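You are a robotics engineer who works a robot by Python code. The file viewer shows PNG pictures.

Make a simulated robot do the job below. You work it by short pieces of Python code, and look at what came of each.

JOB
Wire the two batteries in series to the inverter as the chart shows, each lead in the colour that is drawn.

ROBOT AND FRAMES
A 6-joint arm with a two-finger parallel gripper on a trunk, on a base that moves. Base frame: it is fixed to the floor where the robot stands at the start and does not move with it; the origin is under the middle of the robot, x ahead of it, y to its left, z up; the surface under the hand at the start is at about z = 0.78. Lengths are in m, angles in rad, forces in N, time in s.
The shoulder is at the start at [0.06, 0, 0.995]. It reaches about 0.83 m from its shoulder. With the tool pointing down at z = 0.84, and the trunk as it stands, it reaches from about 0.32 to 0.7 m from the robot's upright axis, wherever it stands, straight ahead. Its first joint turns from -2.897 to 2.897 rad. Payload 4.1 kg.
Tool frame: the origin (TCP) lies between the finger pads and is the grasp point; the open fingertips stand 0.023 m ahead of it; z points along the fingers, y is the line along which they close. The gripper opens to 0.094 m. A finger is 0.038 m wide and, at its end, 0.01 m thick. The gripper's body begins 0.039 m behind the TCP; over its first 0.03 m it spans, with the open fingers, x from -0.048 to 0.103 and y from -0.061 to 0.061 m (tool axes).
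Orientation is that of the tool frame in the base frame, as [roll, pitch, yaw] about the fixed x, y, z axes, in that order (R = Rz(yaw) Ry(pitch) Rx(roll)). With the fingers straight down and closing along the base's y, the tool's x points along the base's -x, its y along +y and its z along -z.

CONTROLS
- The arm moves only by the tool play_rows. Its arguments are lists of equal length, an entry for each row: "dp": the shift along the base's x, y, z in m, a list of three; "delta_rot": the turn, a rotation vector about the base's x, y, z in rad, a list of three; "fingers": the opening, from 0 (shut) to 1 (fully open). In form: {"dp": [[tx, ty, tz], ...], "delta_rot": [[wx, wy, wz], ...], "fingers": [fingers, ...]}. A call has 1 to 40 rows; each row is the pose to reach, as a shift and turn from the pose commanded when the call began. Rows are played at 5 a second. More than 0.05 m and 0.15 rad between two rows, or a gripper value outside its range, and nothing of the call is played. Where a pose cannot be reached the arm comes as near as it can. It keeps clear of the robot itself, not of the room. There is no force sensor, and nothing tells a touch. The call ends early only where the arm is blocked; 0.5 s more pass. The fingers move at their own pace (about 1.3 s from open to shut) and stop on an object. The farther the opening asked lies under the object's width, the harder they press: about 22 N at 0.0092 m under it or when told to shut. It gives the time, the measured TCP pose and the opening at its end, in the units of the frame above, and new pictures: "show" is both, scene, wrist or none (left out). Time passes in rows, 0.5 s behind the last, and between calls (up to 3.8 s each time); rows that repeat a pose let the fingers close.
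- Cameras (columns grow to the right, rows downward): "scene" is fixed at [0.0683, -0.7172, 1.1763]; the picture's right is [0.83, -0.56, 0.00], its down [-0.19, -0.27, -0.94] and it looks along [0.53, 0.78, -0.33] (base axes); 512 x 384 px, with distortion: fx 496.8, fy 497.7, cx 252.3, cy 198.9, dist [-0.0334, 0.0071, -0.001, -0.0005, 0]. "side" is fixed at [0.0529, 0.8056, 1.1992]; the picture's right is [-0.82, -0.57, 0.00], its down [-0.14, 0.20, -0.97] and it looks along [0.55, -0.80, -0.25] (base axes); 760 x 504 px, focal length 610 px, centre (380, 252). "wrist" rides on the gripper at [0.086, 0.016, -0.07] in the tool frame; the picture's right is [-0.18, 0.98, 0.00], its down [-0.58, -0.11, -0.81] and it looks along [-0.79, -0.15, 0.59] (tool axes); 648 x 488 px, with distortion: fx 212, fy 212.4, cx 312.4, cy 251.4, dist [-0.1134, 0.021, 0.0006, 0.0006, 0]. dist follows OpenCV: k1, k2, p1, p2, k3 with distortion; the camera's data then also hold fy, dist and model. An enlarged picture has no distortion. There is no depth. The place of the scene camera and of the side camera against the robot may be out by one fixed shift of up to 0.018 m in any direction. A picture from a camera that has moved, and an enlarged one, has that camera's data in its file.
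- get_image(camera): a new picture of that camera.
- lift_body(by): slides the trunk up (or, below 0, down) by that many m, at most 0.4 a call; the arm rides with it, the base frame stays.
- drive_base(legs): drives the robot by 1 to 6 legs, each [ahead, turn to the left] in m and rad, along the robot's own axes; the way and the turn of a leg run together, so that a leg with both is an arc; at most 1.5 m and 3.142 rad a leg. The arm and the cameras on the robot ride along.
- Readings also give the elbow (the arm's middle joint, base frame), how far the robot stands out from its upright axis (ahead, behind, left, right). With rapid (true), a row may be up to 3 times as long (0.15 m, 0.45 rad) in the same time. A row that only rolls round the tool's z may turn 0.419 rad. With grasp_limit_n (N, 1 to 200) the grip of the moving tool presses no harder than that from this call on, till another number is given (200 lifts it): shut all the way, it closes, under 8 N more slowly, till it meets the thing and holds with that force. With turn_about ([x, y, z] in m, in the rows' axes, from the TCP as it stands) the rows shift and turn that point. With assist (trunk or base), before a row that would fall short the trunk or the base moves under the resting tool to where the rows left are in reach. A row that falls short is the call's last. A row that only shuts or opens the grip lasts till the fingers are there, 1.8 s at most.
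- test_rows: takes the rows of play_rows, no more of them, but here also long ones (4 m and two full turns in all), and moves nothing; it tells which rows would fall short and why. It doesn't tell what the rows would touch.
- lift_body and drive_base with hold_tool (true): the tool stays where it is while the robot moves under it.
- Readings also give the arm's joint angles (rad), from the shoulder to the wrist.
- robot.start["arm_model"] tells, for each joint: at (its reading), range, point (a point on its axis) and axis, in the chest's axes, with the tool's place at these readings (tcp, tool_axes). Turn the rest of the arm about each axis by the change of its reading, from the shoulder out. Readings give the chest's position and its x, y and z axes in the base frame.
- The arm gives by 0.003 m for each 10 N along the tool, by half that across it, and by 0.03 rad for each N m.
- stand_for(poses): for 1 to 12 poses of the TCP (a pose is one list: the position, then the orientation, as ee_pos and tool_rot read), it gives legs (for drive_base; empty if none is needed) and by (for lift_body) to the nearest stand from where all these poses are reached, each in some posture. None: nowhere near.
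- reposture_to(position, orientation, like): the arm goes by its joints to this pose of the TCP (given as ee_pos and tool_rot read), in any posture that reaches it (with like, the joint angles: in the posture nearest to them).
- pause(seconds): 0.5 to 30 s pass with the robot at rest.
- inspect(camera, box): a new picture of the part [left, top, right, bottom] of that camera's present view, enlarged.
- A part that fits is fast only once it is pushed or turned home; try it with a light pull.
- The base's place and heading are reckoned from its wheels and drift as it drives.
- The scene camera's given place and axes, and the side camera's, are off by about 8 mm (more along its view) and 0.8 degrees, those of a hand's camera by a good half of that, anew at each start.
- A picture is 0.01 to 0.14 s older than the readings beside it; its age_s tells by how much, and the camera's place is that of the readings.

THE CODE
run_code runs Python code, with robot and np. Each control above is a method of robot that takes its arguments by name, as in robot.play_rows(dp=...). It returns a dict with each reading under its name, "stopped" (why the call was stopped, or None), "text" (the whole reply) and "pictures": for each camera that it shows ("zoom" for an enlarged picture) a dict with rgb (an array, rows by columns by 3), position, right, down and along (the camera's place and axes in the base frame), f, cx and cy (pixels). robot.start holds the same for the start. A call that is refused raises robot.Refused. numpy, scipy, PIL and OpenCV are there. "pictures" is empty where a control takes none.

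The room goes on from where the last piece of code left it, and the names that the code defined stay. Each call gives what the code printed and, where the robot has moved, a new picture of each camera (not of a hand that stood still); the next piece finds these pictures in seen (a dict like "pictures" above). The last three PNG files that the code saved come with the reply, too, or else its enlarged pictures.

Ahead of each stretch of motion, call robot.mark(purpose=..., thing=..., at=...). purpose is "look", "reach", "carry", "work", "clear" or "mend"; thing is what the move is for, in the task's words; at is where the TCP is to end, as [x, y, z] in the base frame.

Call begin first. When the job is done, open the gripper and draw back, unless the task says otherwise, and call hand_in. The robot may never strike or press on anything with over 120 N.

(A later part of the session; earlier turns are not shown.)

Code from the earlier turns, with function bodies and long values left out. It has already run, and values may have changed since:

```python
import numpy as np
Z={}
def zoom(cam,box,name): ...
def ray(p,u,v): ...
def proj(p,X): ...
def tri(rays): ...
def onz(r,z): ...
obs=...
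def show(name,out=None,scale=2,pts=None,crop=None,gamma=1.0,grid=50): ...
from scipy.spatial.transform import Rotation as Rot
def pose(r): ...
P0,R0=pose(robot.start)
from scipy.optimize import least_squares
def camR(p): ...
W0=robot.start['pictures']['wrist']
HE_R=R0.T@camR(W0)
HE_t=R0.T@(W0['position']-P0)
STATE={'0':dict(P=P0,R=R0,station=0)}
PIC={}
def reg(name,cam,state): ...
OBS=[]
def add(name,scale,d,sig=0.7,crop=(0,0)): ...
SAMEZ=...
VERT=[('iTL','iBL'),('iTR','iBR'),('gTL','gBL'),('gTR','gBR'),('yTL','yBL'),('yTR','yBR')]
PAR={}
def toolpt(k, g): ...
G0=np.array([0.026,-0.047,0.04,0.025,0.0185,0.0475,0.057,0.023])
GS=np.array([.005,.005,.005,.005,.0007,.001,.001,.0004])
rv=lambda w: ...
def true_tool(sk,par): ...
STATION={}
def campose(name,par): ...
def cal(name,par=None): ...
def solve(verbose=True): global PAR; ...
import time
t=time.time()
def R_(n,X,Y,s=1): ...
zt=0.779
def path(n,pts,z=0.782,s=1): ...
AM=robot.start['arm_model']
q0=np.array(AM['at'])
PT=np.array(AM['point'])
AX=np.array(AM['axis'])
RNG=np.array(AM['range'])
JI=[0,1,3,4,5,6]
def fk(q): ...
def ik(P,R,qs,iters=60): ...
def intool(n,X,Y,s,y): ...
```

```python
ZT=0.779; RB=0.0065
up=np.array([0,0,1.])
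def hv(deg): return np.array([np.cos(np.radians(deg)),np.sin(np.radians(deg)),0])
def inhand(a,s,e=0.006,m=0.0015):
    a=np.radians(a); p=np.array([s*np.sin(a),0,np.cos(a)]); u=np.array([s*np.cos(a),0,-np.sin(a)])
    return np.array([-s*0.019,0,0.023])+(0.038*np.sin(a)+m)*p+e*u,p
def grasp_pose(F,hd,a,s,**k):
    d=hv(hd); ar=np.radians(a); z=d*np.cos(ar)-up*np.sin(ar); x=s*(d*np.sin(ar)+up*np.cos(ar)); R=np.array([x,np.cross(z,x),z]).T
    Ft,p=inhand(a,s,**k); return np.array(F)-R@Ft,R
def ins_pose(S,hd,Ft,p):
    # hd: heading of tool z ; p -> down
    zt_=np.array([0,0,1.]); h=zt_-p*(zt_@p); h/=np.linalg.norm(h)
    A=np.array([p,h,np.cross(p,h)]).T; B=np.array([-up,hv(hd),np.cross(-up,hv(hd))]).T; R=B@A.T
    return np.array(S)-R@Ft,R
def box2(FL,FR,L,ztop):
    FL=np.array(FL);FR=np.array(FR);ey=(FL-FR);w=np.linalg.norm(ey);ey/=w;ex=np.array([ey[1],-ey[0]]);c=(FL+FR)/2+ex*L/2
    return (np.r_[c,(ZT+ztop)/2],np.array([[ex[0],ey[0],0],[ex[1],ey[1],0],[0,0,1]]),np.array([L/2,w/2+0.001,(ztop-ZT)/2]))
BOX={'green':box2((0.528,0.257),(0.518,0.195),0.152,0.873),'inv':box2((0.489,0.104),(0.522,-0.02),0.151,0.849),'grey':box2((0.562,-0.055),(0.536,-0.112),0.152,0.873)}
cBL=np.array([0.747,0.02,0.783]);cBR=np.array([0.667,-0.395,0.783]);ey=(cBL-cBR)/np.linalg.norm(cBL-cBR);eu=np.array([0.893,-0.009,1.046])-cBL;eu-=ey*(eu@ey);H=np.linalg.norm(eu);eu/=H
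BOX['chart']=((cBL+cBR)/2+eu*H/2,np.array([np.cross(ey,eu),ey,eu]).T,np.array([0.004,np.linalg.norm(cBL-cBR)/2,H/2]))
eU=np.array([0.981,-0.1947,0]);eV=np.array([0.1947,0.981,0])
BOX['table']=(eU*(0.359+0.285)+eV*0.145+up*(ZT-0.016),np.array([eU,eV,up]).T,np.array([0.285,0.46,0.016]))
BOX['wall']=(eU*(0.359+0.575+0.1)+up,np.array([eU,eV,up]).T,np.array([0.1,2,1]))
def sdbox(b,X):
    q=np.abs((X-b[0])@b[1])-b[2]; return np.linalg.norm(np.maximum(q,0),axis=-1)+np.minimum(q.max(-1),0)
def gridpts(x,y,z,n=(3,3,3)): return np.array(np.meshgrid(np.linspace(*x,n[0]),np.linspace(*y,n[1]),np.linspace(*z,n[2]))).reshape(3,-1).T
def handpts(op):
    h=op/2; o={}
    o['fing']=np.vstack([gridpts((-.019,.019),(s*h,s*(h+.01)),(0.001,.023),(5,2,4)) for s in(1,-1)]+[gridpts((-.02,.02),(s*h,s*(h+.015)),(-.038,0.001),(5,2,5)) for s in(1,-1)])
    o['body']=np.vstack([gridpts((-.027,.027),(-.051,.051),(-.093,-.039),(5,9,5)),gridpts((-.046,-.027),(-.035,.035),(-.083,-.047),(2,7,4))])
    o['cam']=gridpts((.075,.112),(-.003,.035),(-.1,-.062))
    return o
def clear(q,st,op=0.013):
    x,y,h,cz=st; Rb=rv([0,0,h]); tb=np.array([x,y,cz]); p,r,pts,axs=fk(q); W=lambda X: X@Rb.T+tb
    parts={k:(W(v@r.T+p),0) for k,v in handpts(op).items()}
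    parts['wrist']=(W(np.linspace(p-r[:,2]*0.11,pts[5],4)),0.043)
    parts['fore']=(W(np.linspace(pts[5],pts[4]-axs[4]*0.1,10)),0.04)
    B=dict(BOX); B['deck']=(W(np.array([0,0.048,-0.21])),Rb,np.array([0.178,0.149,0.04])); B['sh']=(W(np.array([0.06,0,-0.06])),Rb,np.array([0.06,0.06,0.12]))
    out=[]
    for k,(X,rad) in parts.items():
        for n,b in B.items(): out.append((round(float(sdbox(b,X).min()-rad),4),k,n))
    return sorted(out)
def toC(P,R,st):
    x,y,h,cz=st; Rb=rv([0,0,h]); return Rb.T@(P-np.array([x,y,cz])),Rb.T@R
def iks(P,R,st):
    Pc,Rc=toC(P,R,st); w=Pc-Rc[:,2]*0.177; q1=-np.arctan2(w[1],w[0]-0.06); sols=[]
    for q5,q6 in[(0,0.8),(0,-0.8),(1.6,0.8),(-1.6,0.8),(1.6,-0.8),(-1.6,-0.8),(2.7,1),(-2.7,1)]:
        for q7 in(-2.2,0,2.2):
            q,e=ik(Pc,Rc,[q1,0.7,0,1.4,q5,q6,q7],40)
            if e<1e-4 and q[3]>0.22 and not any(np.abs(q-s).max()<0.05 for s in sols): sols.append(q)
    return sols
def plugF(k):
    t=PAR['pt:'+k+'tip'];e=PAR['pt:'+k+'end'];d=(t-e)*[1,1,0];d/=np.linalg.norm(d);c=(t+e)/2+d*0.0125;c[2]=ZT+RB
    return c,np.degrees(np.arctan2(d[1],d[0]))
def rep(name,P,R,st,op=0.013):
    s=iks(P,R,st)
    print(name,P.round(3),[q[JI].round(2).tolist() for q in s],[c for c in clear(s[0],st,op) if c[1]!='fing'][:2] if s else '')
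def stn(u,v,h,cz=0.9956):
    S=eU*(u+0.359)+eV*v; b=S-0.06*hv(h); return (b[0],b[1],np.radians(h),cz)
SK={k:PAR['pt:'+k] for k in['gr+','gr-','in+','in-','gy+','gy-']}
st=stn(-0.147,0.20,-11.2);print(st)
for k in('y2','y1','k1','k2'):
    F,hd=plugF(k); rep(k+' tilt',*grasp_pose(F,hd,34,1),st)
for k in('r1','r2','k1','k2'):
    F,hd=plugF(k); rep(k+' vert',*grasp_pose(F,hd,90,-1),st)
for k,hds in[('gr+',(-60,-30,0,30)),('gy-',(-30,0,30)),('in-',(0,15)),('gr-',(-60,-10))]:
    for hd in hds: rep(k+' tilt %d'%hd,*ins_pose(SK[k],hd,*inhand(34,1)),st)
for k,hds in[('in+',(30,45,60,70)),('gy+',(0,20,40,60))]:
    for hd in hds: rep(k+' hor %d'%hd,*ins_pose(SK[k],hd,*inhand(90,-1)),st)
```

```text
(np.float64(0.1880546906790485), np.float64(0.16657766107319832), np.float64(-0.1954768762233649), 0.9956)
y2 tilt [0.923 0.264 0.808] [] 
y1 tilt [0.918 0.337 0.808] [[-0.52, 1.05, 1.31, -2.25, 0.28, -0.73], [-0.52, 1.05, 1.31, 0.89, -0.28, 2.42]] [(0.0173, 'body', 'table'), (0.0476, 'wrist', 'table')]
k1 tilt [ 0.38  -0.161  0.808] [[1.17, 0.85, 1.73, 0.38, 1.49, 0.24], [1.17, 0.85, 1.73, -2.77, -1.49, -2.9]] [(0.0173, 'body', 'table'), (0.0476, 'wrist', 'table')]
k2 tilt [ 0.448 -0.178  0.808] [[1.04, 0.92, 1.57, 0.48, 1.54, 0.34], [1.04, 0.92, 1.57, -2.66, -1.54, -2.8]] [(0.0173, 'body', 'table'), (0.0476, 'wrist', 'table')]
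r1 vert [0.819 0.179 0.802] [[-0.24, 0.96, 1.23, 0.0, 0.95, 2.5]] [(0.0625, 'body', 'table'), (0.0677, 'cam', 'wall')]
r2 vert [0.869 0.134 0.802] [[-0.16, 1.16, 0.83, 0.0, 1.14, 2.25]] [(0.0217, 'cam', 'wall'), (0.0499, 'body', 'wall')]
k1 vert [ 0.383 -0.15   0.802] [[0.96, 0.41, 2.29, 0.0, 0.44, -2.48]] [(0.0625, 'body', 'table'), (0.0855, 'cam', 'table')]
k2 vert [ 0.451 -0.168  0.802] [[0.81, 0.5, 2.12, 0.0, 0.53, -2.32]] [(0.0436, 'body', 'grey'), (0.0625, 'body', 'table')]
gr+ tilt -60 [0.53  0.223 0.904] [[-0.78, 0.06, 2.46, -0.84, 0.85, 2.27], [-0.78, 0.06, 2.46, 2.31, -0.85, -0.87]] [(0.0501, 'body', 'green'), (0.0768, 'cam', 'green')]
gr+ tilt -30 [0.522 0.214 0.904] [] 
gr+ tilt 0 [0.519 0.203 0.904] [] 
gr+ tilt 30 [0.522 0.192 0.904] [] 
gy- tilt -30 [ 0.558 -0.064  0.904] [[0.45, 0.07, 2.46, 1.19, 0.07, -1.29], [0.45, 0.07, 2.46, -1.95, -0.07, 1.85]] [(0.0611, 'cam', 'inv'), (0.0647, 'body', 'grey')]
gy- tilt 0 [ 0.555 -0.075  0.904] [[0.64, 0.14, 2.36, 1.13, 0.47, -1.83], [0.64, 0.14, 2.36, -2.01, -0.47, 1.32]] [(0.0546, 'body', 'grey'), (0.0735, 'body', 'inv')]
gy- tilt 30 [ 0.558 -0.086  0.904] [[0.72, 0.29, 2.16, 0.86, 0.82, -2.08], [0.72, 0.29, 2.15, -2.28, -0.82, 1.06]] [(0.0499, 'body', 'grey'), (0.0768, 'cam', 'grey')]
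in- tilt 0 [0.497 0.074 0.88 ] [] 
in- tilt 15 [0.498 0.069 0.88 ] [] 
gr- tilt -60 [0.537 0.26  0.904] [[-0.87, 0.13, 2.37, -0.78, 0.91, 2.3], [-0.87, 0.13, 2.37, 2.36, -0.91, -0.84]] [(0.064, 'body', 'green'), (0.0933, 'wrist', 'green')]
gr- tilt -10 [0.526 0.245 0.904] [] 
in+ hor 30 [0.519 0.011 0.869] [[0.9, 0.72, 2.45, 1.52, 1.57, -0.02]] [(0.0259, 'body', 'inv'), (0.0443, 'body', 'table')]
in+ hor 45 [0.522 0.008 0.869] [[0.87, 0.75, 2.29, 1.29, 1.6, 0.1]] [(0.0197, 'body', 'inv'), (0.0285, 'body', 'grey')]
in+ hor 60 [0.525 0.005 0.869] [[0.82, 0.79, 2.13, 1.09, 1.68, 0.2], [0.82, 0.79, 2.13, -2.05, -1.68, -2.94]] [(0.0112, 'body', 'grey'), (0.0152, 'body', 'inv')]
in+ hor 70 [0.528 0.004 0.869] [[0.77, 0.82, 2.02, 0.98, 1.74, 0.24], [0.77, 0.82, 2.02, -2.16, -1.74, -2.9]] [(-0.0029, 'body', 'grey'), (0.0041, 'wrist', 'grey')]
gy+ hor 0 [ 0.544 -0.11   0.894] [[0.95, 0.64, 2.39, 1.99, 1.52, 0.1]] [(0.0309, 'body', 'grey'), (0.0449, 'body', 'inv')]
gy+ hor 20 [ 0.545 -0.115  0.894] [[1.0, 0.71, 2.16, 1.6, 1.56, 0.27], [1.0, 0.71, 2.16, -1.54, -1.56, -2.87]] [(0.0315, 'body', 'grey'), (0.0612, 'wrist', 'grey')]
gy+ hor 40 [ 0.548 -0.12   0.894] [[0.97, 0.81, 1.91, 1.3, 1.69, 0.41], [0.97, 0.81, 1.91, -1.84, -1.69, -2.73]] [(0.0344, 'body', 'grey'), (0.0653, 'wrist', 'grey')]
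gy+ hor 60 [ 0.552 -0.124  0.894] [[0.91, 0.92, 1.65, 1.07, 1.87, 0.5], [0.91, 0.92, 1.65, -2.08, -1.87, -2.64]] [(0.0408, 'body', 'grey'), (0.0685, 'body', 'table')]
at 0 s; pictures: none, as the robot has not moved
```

```python
def simlegs(legs,x=0,y=0,h=0):
    out=[]
    for L,T in legs:
        for i in range(40):
            h+=T/80; x+=L/40*np.cos(h); y+=L/40*np.sin(h); h+=T/80; out.append((x,y,h))
    return np.array(out)
def deckmargin(tr):
    m=9;ml=9
    for x,y,h in tr:
        Rb=rv([0,0,h]); 
        for c in([.178,-.101,0],[.178,.197,0]): m=min(m,0.359-(Rb@c+[x,y,0])@eU)
        for leg in([0.32,-0.31,0],[0.46,0.43,0]):
            l=Rb.T@(np.array(leg)-[x,y,0]); ml=min(ml,np.linalg.norm(np.maximum(np.abs(l[:2])-[0.28,0.272],0))-0.025)
    return round(m,3),round(ml,3)
st=stn(-0.15,0.145,-10);print(st)
for T1 in(0.7,0.75,0.8,0.9):
    f=lambda z: simlegs([(0.02,T1),(z[0],0),(z[1],st[2]-T1)])[-1,:2]-np.array(st[:2])
    z=least_squares(f,[0.1,0.1]).x; legs=[(0.02,T1),(z[0],0),(z[1],st[2]-T1)]; print(np.round(legs,3).tolist(),deckmargin(simlegs(legs)))
for k in('y2','y1','k1','k2'):
    F,hd=plugF(k); rep(k+' tilt',*grasp_pose(F,hd,34,1),st)
for k in('r1','r2','k1'):
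    F,hd=plugF(k); rep(k+' vert',*grasp_pose(F,hd,90,-1),st)
for k,hds in[('gr+',(-100,-90,-75)),('gy-',(-90,30,90,100)),('gr-',(-90,-60))]:
    for hd in hds: rep(k+' tilt %d'%hd,*ins_pose(SK[k],hd,*inhand(34,1)),st)
for k,hds in[('in+',(30,38,45)),('gy+',(10,30)),('in-',(40,50)),('gr-',(-40,-60))]:
    for hd in hds: rep(k+' hor %d'%hd,*ins_pose(SK[k],hd,*inhand(90,-1)),st)
```

```text
(np.float64(0.17417203481926752), np.float64(0.1119715906600158), np.float64(-0.17453292519943295), 0.9956)
[[0.02, 0.7], [0.144, 0.0], [0.048, -0.875]] (np.float64(0.025), np.float64(0.02))
[[0.02, 0.75], [0.126, 0.0], [0.069, -0.925]] (np.float64(0.028), np.float64(0.022))
[[0.02, 0.8], [0.109, 0.0], [0.087, -0.975]] (np.float64(0.03), np.float64(0.024))
[[0.02, 0.9], [0.08, 0.0], [0.12, -1.075]] (np.float64(0.03), np.float64(0.026))
y2 tilt [0.923 0.264 0.808] [[-0.43, 1.08, 1.24, -2.57, 0.18, -0.49], [-0.43, 1.08, 1.24, 0.57, -0.18, 2.65]] [(0.0173, 'body', 'table'), (0.0476, 'wrist', 'table')]
y1 tilt [0.918 0.337 0.808] [[-0.57, 1.15, 1.11, -1.78, 0.29, -1.16], [-0.57, 1.15, 1.11, 1.36, -0.29, 1.98]] [(0.0173, 'body', 'table'), (0.0476, 'wrist', 'table')]
k1 tilt [ 0.38  -0.161  0.808] [[1.13, 0.76, 1.93, 0.43, 1.37, 0.22], [1.13, 0.76, 1.93, -2.71, -1.37, -2.92]] [(0.0173, 'body', 'table'), (0.0476, 'wrist', 'table')]
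k2 tilt [ 0.448 -0.178  0.808] [[1.0, 0.83, 1.78, 0.54, 1.42, 0.32], [1.0, 0.83, 1.78, -2.6, -1.42, -2.82]] [(0.0173, 'body', 'table'), (0.0476, 'wrist', 'table')]
r1 vert [0.819 0.179 0.802] [[-0.31, 1.02, 1.1, 0.0, 1.01, 2.58]] [(0.0625, 'body', 'table'), (0.0677, 'cam', 'wall')]
r2 vert [0.869 0.134 0.802] [[-0.23, 1.25, 0.67, 0.0, 1.23, 2.34]] [(0.0217, 'cam', 'wall'), (0.0499, 'body', 'wall')]
k1 vert [ 0.383 -0.15   0.802] [[0.86, 0.33, 2.44, 0.0, 0.38, -2.36]] [(0.0625, 'body', 'table'), (0.0855, 'cam', 'table')]
gr+ tilt -100 [0.545 0.225 0.904] [[-0.77, 0.36, 2.05, -0.45, 1.21, 2.6], [-0.77, 0.36, 2.05, 2.7, -1.21, -0.54]] [(0.0503, 'body', 'green'), (0.0781, 'cam', 'green')]
gr+ tilt -90 [0.541 0.226 0.904] [[-0.8, 0.32, 2.11, -0.52, 1.15, 2.52], [-0.8, 0.32, 2.11, 2.62, -1.15, -0.62]] [(0.0498, 'body', 'green'), (0.0768, 'cam', 'green')]
gr+ tilt -75 [0.536 0.225 0.904] [[-0.84, 0.25, 2.21, -0.64, 1.04, 2.41], [-0.84, 0.25, 2.21, 2.51, -1.04, -0.73]] [(0.0495, 'body', 'green'), (0.075, 'cam', 'green')]
gy- tilt -90 [ 0.577 -0.052  0.904] [[-0.02, 0.24, 2.23, -0.89, 0.79, 2.09], [-0.02, 0.24, 2.23, 2.26, -0.79, -1.05]] [(0.044, 'cam', 'inv'), (0.0659, 'body', 'grey')]
gy- tilt 30 [ 0.558 -0.086  0.904] [[0.61, 0.21, 2.27, 0.94, 0.73, -2.05], [0.61, 0.21, 2.27, -2.21, -0.73, 1.1]] [(0.0499, 'body', 'grey'), (0.0768, 'cam', 'grey')]
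gy- tilt 90 [ 0.577 -0.098  0.904] [[0.54, 0.5, 1.81, 0.46, 1.28, -2.52], [0.54, 0.5, 1.81, -2.68, -1.28, 0.62]] [(0.0485, 'body', 'grey'), (0.069, 'cam', 'grey')]
gy- tilt 100 [ 0.581 -0.097  0.904] [[0.51, 0.54, 1.74, 0.39, 1.34, -2.61], [0.51, 0.54, 1.74, -2.76, -1.34, 0.53]] [(0.0485, 'body', 'grey'), (0.0607, 'cam', 'grey')]
gr- tilt -90 [0.548 0.263 0.904] [[-0.87, 0.39, 2.0, -0.48, 1.2, 2.54], [-0.87, 0.39, 2.0, 2.66, -1.2, -0.6]] [(0.0681, 'body', 'green'), (0.0976, 'wrist', 'green')]
gr- tilt -60 [0.537 0.26  0.904] [[-0.94, 0.25, 2.21, -0.71, 0.98, 2.31], [-0.94, 0.25, 2.21, 2.43, -0.98, -0.83]] [(0.064, 'body', 'green'), (0.0933, 'wrist', 'green')]
in+ hor 30 [0.519 0.011 0.869] [[0.76, 0.71, 2.56, 1.68, 1.59, -0.13]] [(0.0259, 'body', 'inv'), (0.0378, 'wrist', 'deck')]
in+ hor 38 [0.52  0.009 0.869] [[0.76, 0.72, 2.48, 1.54, 1.57, -0.06]] [(0.0218, 'body', 'inv'), (0.0373, 'body', 'grey')]
in+ hor 45 [0.522 0.008 0.869] [[0.75, 0.72, 2.41, 1.43, 1.57, 0.01]] [(0.0197, 'body', 'inv'), (0.0285, 'body', 'grey')]
gy+ hor 10 [ 0.544 -0.112  0.894] [[0.89, 0.63, 2.42, 1.9, 1.54, 0.08]] [(0.0305, 'body', 'grey'), (0.0571, 'body', 'inv')]
gy+ hor 30 [ 0.546 -0.118  0.894] [[0.92, 0.7, 2.19, 1.53, 1.58, 0.25], [0.92, 0.7, 2.19, -1.61, -1.58, -2.89]] [(0.0325, 'body', 'grey'), (0.0629, 'wrist', 'grey')]
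in- hor 40 [0.507 0.063 0.869] [] 
in- hor 50 [0.509 0.061 0.869] [[0.65, 0.71, 2.51, 1.44, 1.56, -0.09]] [(-0.0054, 'body', 'inv'), (0.0415, 'wrist', 'inv')]
gr- hor -40 [0.535 0.252 0.894] [[-1.18, 0.66, 2.31, -1.44, 1.59, -0.16], [-1.18, 0.66, 2.31, 1.71, -1.59, 2.98]] [(0.0298, 'body', 'green'), (0.0598, 'wrist', 'green')]
gr- hor -60 [0.539 0.255 0.894] [[-1.13, 0.74, 2.09, -1.16, 1.7, -0.29], [-1.13, 0.74, 2.09, 1.98, -1.7, 2.85]] [(0.0315, 'body', 'green'), (0.0616, 'wrist', 'green')]
at 0 s; pictures: none, as the robot has not moved
```

```python
zoom('side',[70,325,170,375],'yz'); zoom('scene',[268,140,338,192],'yz2'); reg('yz','side','0'); reg('yz2','scene','0'); reg('rz','side','0'); reg('kz','side','0'); reg('kw','wrist','0')
robot.mark(purpose='reach',thing='yellow lead',at=[0.923,0.264,0.808])
r=robot.drive_base(legs=[[0.02,0.8],[0.109,0.0],[0.087,-0.975]])
print(r['text'])
```

```text
yz (504, 760, 3) {'position': array([0.0529, 0.8056, 1.1992]), 'right': array([-0.8233, -0.5676,  0.    ]), 'down': array([-0.1395,  0.2024, -0.9693]), 'along': array([ 0.5502, -0.7981, -0.2458]), 'f': 4639.5, 'cx': 2356.0, 'cy': -492.8, 'age_s': 0.043}
yz2 (384, 512, 3) {'position': array([ 0.0683, -0.7172,  1.1763]), 'right': array([ 0.8268, -0.5625,  0.    ]), 'down': array([-0.1871, -0.2749, -0.9431]), 'along': array([ 0.5305,  0.7797, -0.3325]), 'f': 3626.3, 'cx': -114.4, 'cy': 431.9, 'age_s': 0.035}
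t: 5.7
ee_pos: [0.5803, -0.0551, 1.0964]
tool_rot: [-3.141, 0.0, 2.966]
opening: 0.094
joint angles: [0.234, 0.017, 0.0, 1.756, 0.0, 1.368, -0.236]
elbow: [0.2733, 0.0811, 1.3063]
trunk travel left (down, up): [-0.425, 0.165]
robot x, y, heading: [0.1722, 0.1052, -0.178]
stands out: [0.476, 0.261, 0.272, 0.268]
chest position: [0.1745, 0.1057, 0.997]
chest axes: [[0.9846, -0.1747, 0.0], [0.1747, 0.9846, -0.0001], [0.0, 0.0001, 1.0]]
at 6 s; pictures: scene, wrist, side, yz.png, yz2.png
```

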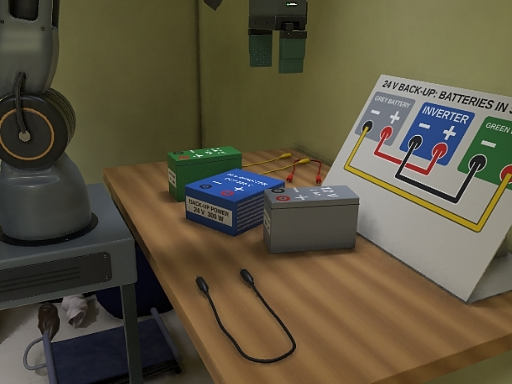

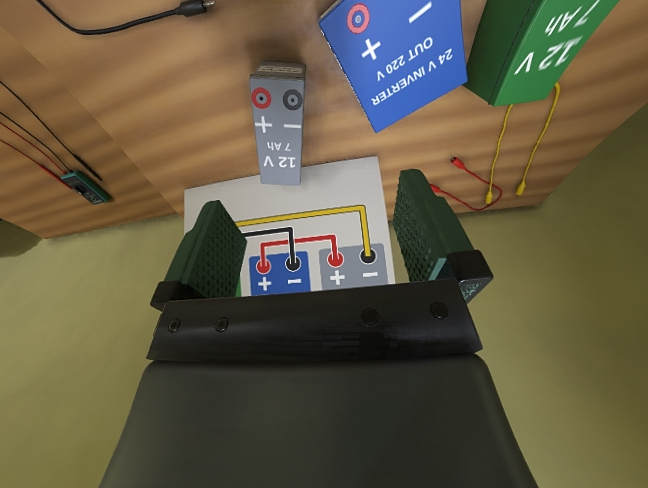

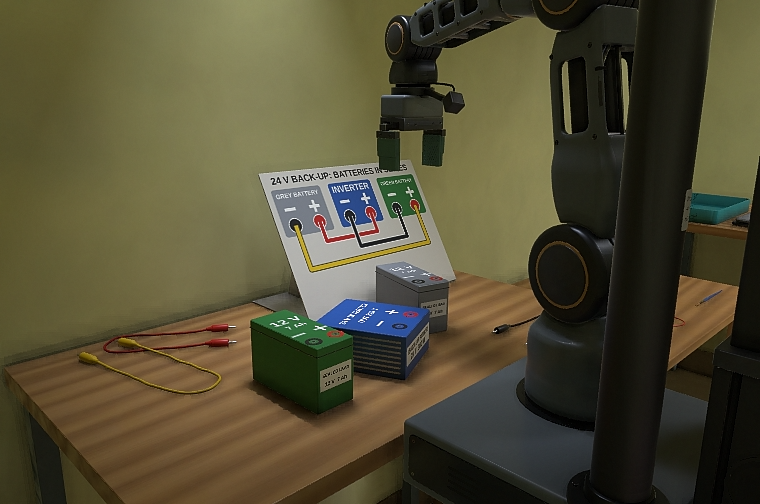

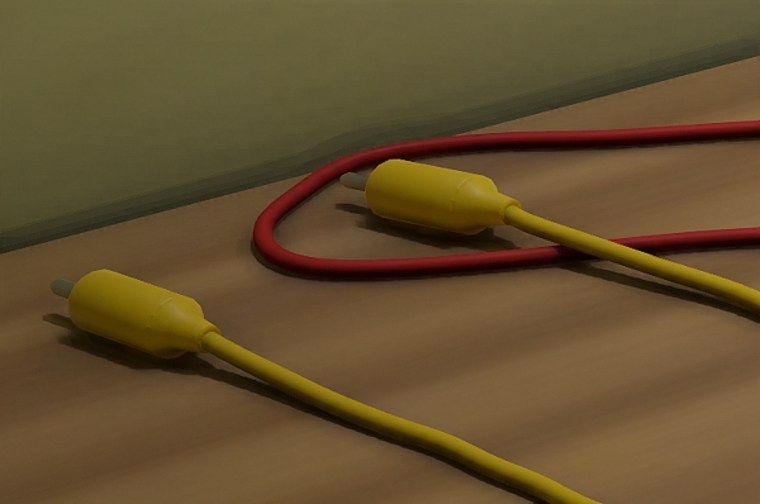

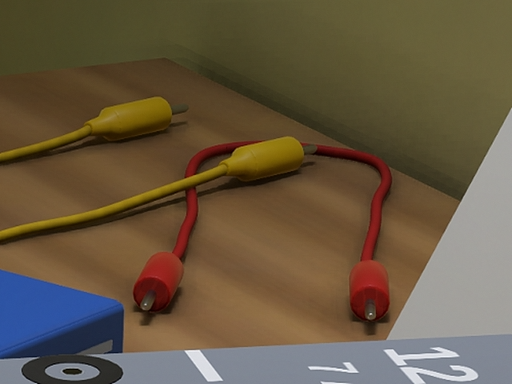

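```python
LAST=r
def newstate(key,r,station=1):
    w=robot.get_image(camera='wrist')['pictures']['wrist']
    R=camR(w)@HE_R.T; P=w['position']-R@HE_t
    Pr,Rr=pose(r)
    print('state',key,'P',P.round(4),'diff',(P-Pr).round(4),Rot.from_matrix(R@Rr.T).as_rotvec().round(4))
    STATE[key]=dict(P=P,R=R,station=station,q=np.array(r['joint angles']),chest=np.array(r['chest position']),op=r['opening']); Z['W'+key]=w; reg('W'+key,'wrist',key)
STATION[1]=(0.174,0.106)
newstate('1',r)
def zm(cam,box,name,state):
    p=robot.inspect(camera=cam,box=[int(round(b)) for b in box])['pictures']['zoom']; Z[name]=p; reg(name,cam,state); return p
zm('wrist',[220,0,480,195],'w1a','1'); zm('wrist',[220,150,400,300],'w1b','1'); zm('wrist',[420,120,560,225],'w1c','1')
def preds(name,keys=None):
    p=cal(name); out={}
    for k in PAR:
        if k.startswith('pt:') and not k.startswith('pt:H:') and (keys is None or k[3:] in keys):
            if (PAR[k]-p['position'])@p['along']>0.01:
                uv=proj(p,PAR[k])
                if 0<uv[0]<p['rgb'].shape[1] and 0<uv[1]<p['rgb'].shape[0]: out[k[3:]]=uv
    return out
for n in('w1a','w1b','w1c'):
    pr=preds(n); show(n,n+'o.png',2,pts=list(pr.values()),gamma=0.8); print(n,{k:((v+.5)*2-.5).round(0).tolist() for k,v in pr.items()})
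```

```text
state 1 P [ 0.5829 -0.0537  1.0971] diff [0.0026 0.0014 0.0007] [-0.0003  0.0009  0.0006]
w1a {'gsBR': [1294.0, 520.0], 'gy+': [248.0, 531.0], 'gy-': [386.0, 544.0], 'iBR': [512.0, 97.0], 'iTR': [515.0, 104.0], 'ibFR': [500.0, 116.0], 'in+': [690.0, 107.0], 'r1end': [1136.0, 845.0], 'r1tip': [1069.0, 790.0], 'r2end': [1023.0, 951.0], 'r2tip': [945.0, 921.0], 'y2end': [1260.0, 939.0], 'yBL': [422.0, 381.0], 'yBR': [242.0, 363.0], 'yTL': [419.0, 409.0], 'yTR': [225.0, 389.0], 'ybBR': [289.0, 799.0], 'ybFL': [441.0, 364.0], 'ybFR': [245.0, 344.0], 'ysBL': [419.0, 919.0], 'ysBR': [262.0, 907.0], 'ysFL': [439.0, 432.0], 'ysFR': [193.0, 408.0]}
w1b {'c1': [963.0, 408.0], 'c3': [511.0, 539.0], 'c4': [124.0, 585.0], 'c5': [780.0, 589.0], 'c6': [366.0, 634.0], 'cm1': [1032.0, 808.0], 'cm2': [553.0, 848.0], 'cm3': [120.0, 884.0], 'cp1': [823.0, 826.0], 'cp2': [363.0, 864.0], 'ybBR': [391.0, 38.0], 'ysBL': [590.0, 222.0], 'ysBR': [349.0, 205.0]}
w1c {'r1end': [382.0, 502.0], 'r1tip': [265.0, 405.0], 'r2end': [183.0, 689.0], 'r2tip': [45.0, 636.0], 'y1end': [924.0, 569.0], 'y1tip': [853.0, 705.0], 'y2end': [603.0, 667.0], 'y2tip': [571.0, 782.0]}
at 6 s; pictures: w1ao.png, w1bo.png, w1co.png
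```

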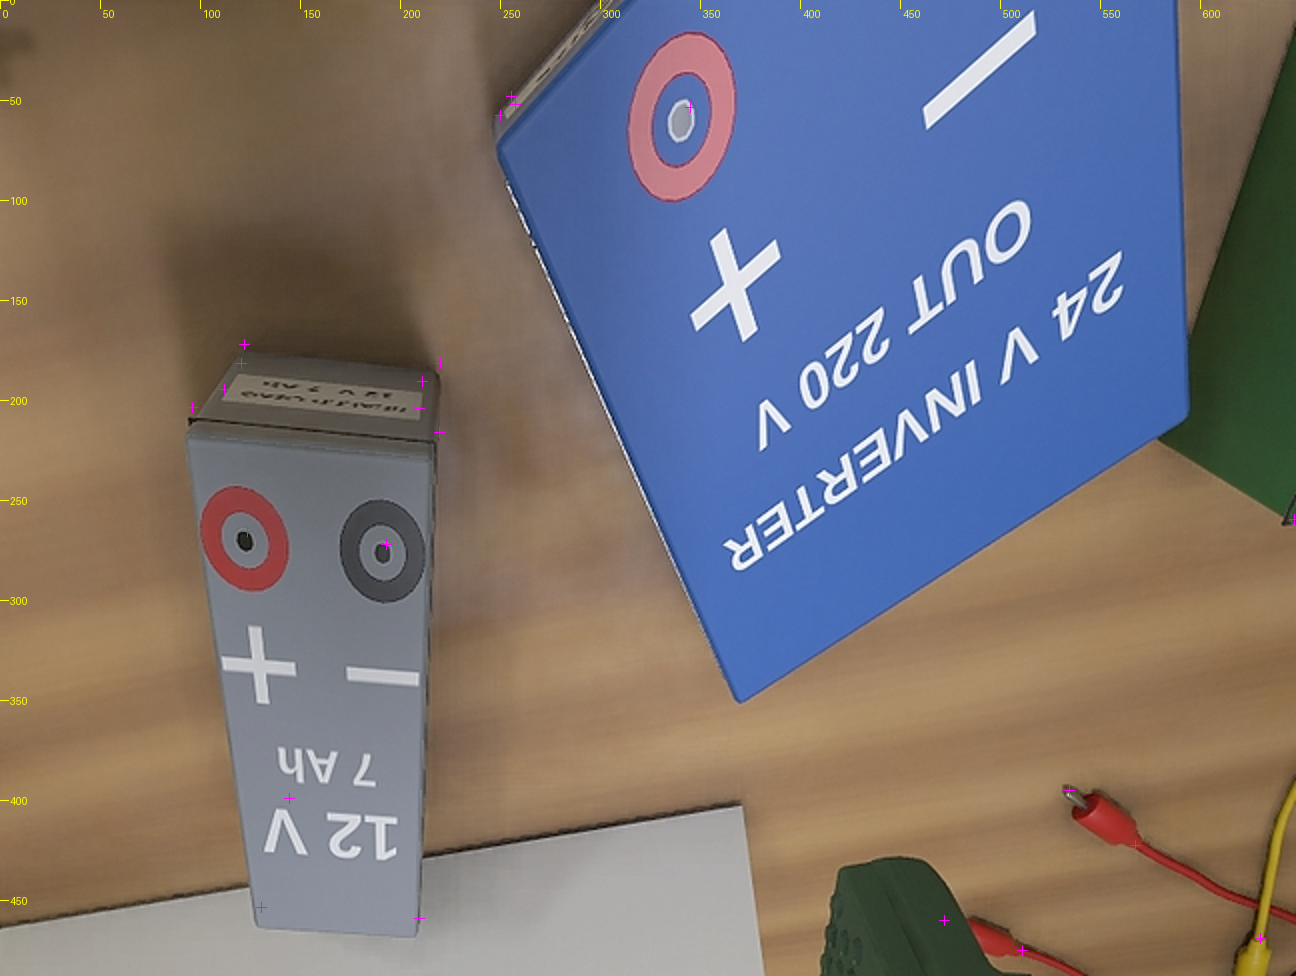

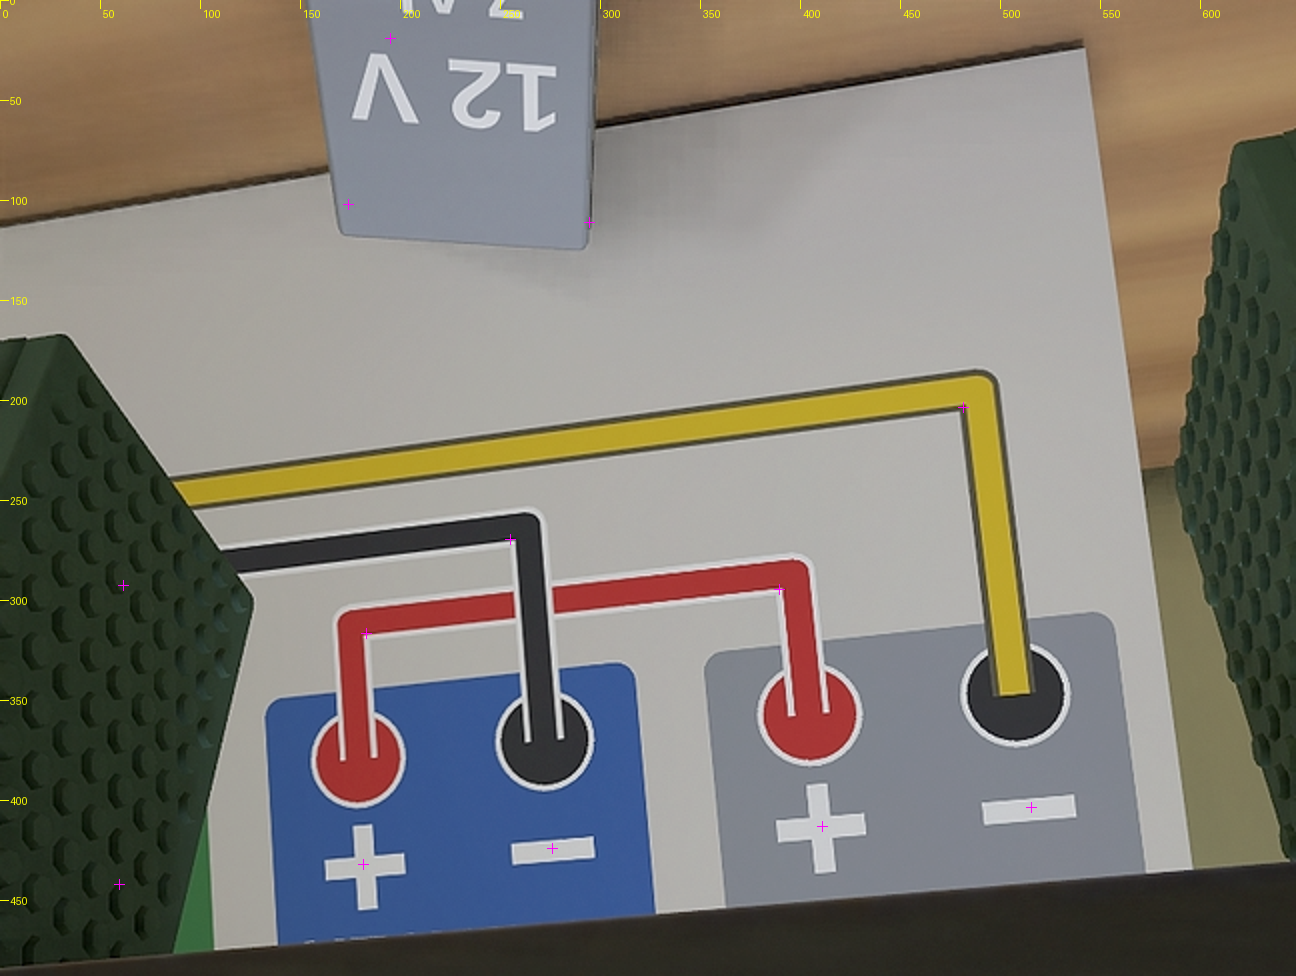

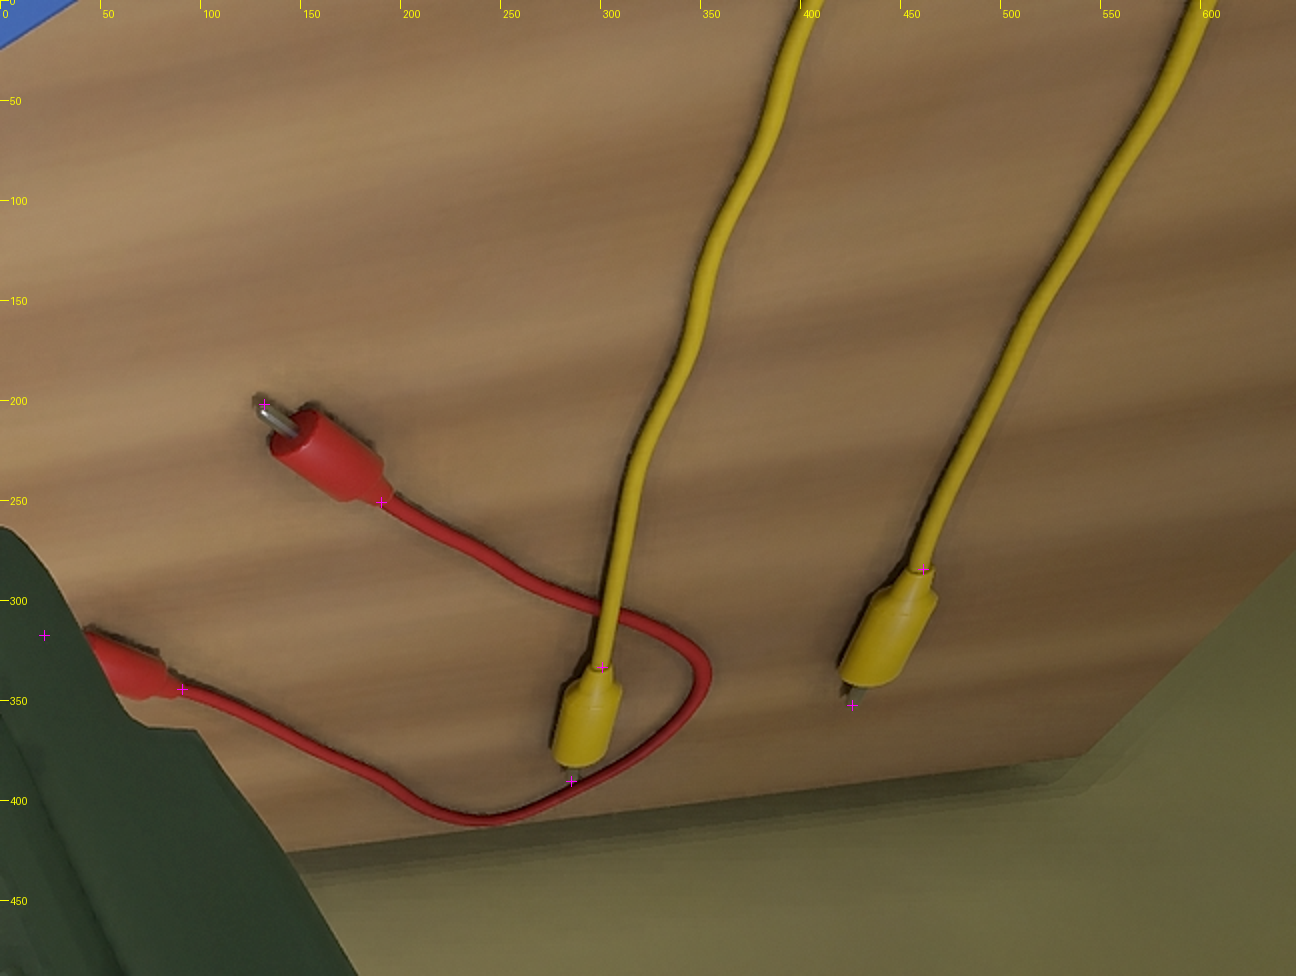

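```python
HE_t=np.array([0.086,0.016,-0.07])
def fixstate(key,w,r):
    R=camR(w)@HE_R.T; Pc=w['position']-R@HE_t; Pr,Rr=pose(r)
    Rm=rv(0.5*Rot.from_matrix(Rr@R.T).as_rotvec())@R
    STATE[key].update(P=(Pc+Pr)/2,R=Rm); return (Pc-Pr).round(4),Rot.from_matrix(R@Rr.T).as_rotvec().round(4)
print(fixstate('0',W0,robot.start),fixstate('1',Z['W1'],r))
def newstate(key,r,station=1):
    w=robot.get_image(camera='wrist')['pictures']['wrist']
    STATE[key]=dict(station=station,q=np.array(r['joint angles']),chest=np.array(r['chest position']),op=r['opening']); Z['W'+key]=w; reg('W'+key,'wrist',key)
    d=fixstate(key,w,r); print('state',key,'P',STATE[key]['P'].round(4),'cam-ee',d)
add('w1a',2,{'gy+':(245.5,541),'gy-':(382.5,552),'in+':(681,120)},0.5)
add('w1a',2,{'ysFR':(189,419),'ysFL':(436,441),'yTR':(222,400),'yBR':(238,374),'yTL':(420,419),'gsBR':(1283,524)},0.9)
add('w1b',2,{'c1':(964,409),'c3':(511,541),'c5':(780,591),'c6':(366,636),'cm1':(1029,810),'cm2':(553,851),'cp1':(821,828),'cp2':(365,867)},0.8)
add('w1c',2,{'r1tip':(259,405),'r1end':(386,498),'r2end':(181,688),'y2end':(601,668),'y1end':(921,571)},1.5)
def around(cam,X,half,name,state):
    base={'side':'b','scene':'s4'}
    full=dict(robot.start['pictures'][cam]) if cam!='wrist' else dict(Z['W'+state])
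    Z['tmp']=full; reg('tmp',cam,state); p=cal('tmp'); u,v=proj(p,X); H,W=full['rgb'].shape[:2]
    hw=half; hh=half*H/W
    u=min(max(u,hw),W-hw); v=min(max(v,hh),H-hh)
    return zm(cam,[u-hw,v-hh,u+hw,v+hh],name,state)
P1,R1=true_tool('1',PAR)
around('side',P1+R1@[0,0,-0.02],70,'g1side','1'); around('scene',P1+R1@[0,0,-0.02],52,'g1scene','1')
TK=['T:s+a','T:s+b','T:s-b','T:s-a']
def tpreds(name,keys):
    P,R=true_tool(PIC[name]['state'],PAR); p=cal(name); return {k:proj(p,P+R@toolpt(k,PAR['g'])) for k in keys}
for n in('g1side','g1scene'):
    pr=tpreds(n,TK+['T:f++i','T:f-+i','T:f+-i','T:f--i']); show(n,n+'o.png',2,pts=list(pr.values()),gamma=0.6); print(n,{k:((v+.5)*2-.5).round(0).tolist() for k,v in pr.items()})
show('yz','yzo.png',1.5,gamma=0.6)
```

```text
(array([-0.0014, -0.0011, -0.0004]), array([ 0., -0., -0.])) (array([0.001 , 0.0006, 0.0003]), array([-0.0003,  0.0009,  0.0006]))
g1side {'T:s+a': [718.0, 324.0], 'T:s+b': [801.0, 320.0], 'T:s-b': [993.0, 313.0], 'T:s-a': [1068.0, 310.0], 'T:f++i': [635.0, 824.0], 'T:f-+i': [448.0, 803.0], 'T:f+-i': [1052.0, 775.0], 'T:f--i': [867.0, 756.0]}
g1scene {'T:s+a': [265.0, 190.0], 'T:s+b': [311.0, 192.0], 'T:s-b': [432.0, 197.0], 'T:s-a': [486.0, 199.0], 'T:f++i': [279.0, 627.0], 'T:f-+i': [474.0, 621.0], 'T:f+-i': [540.0, 685.0], 'T:f--i': [751.0, 677.0]}
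at 6 s; pictures: g1sideo.png, g1sceneo.png, yzo.png
```

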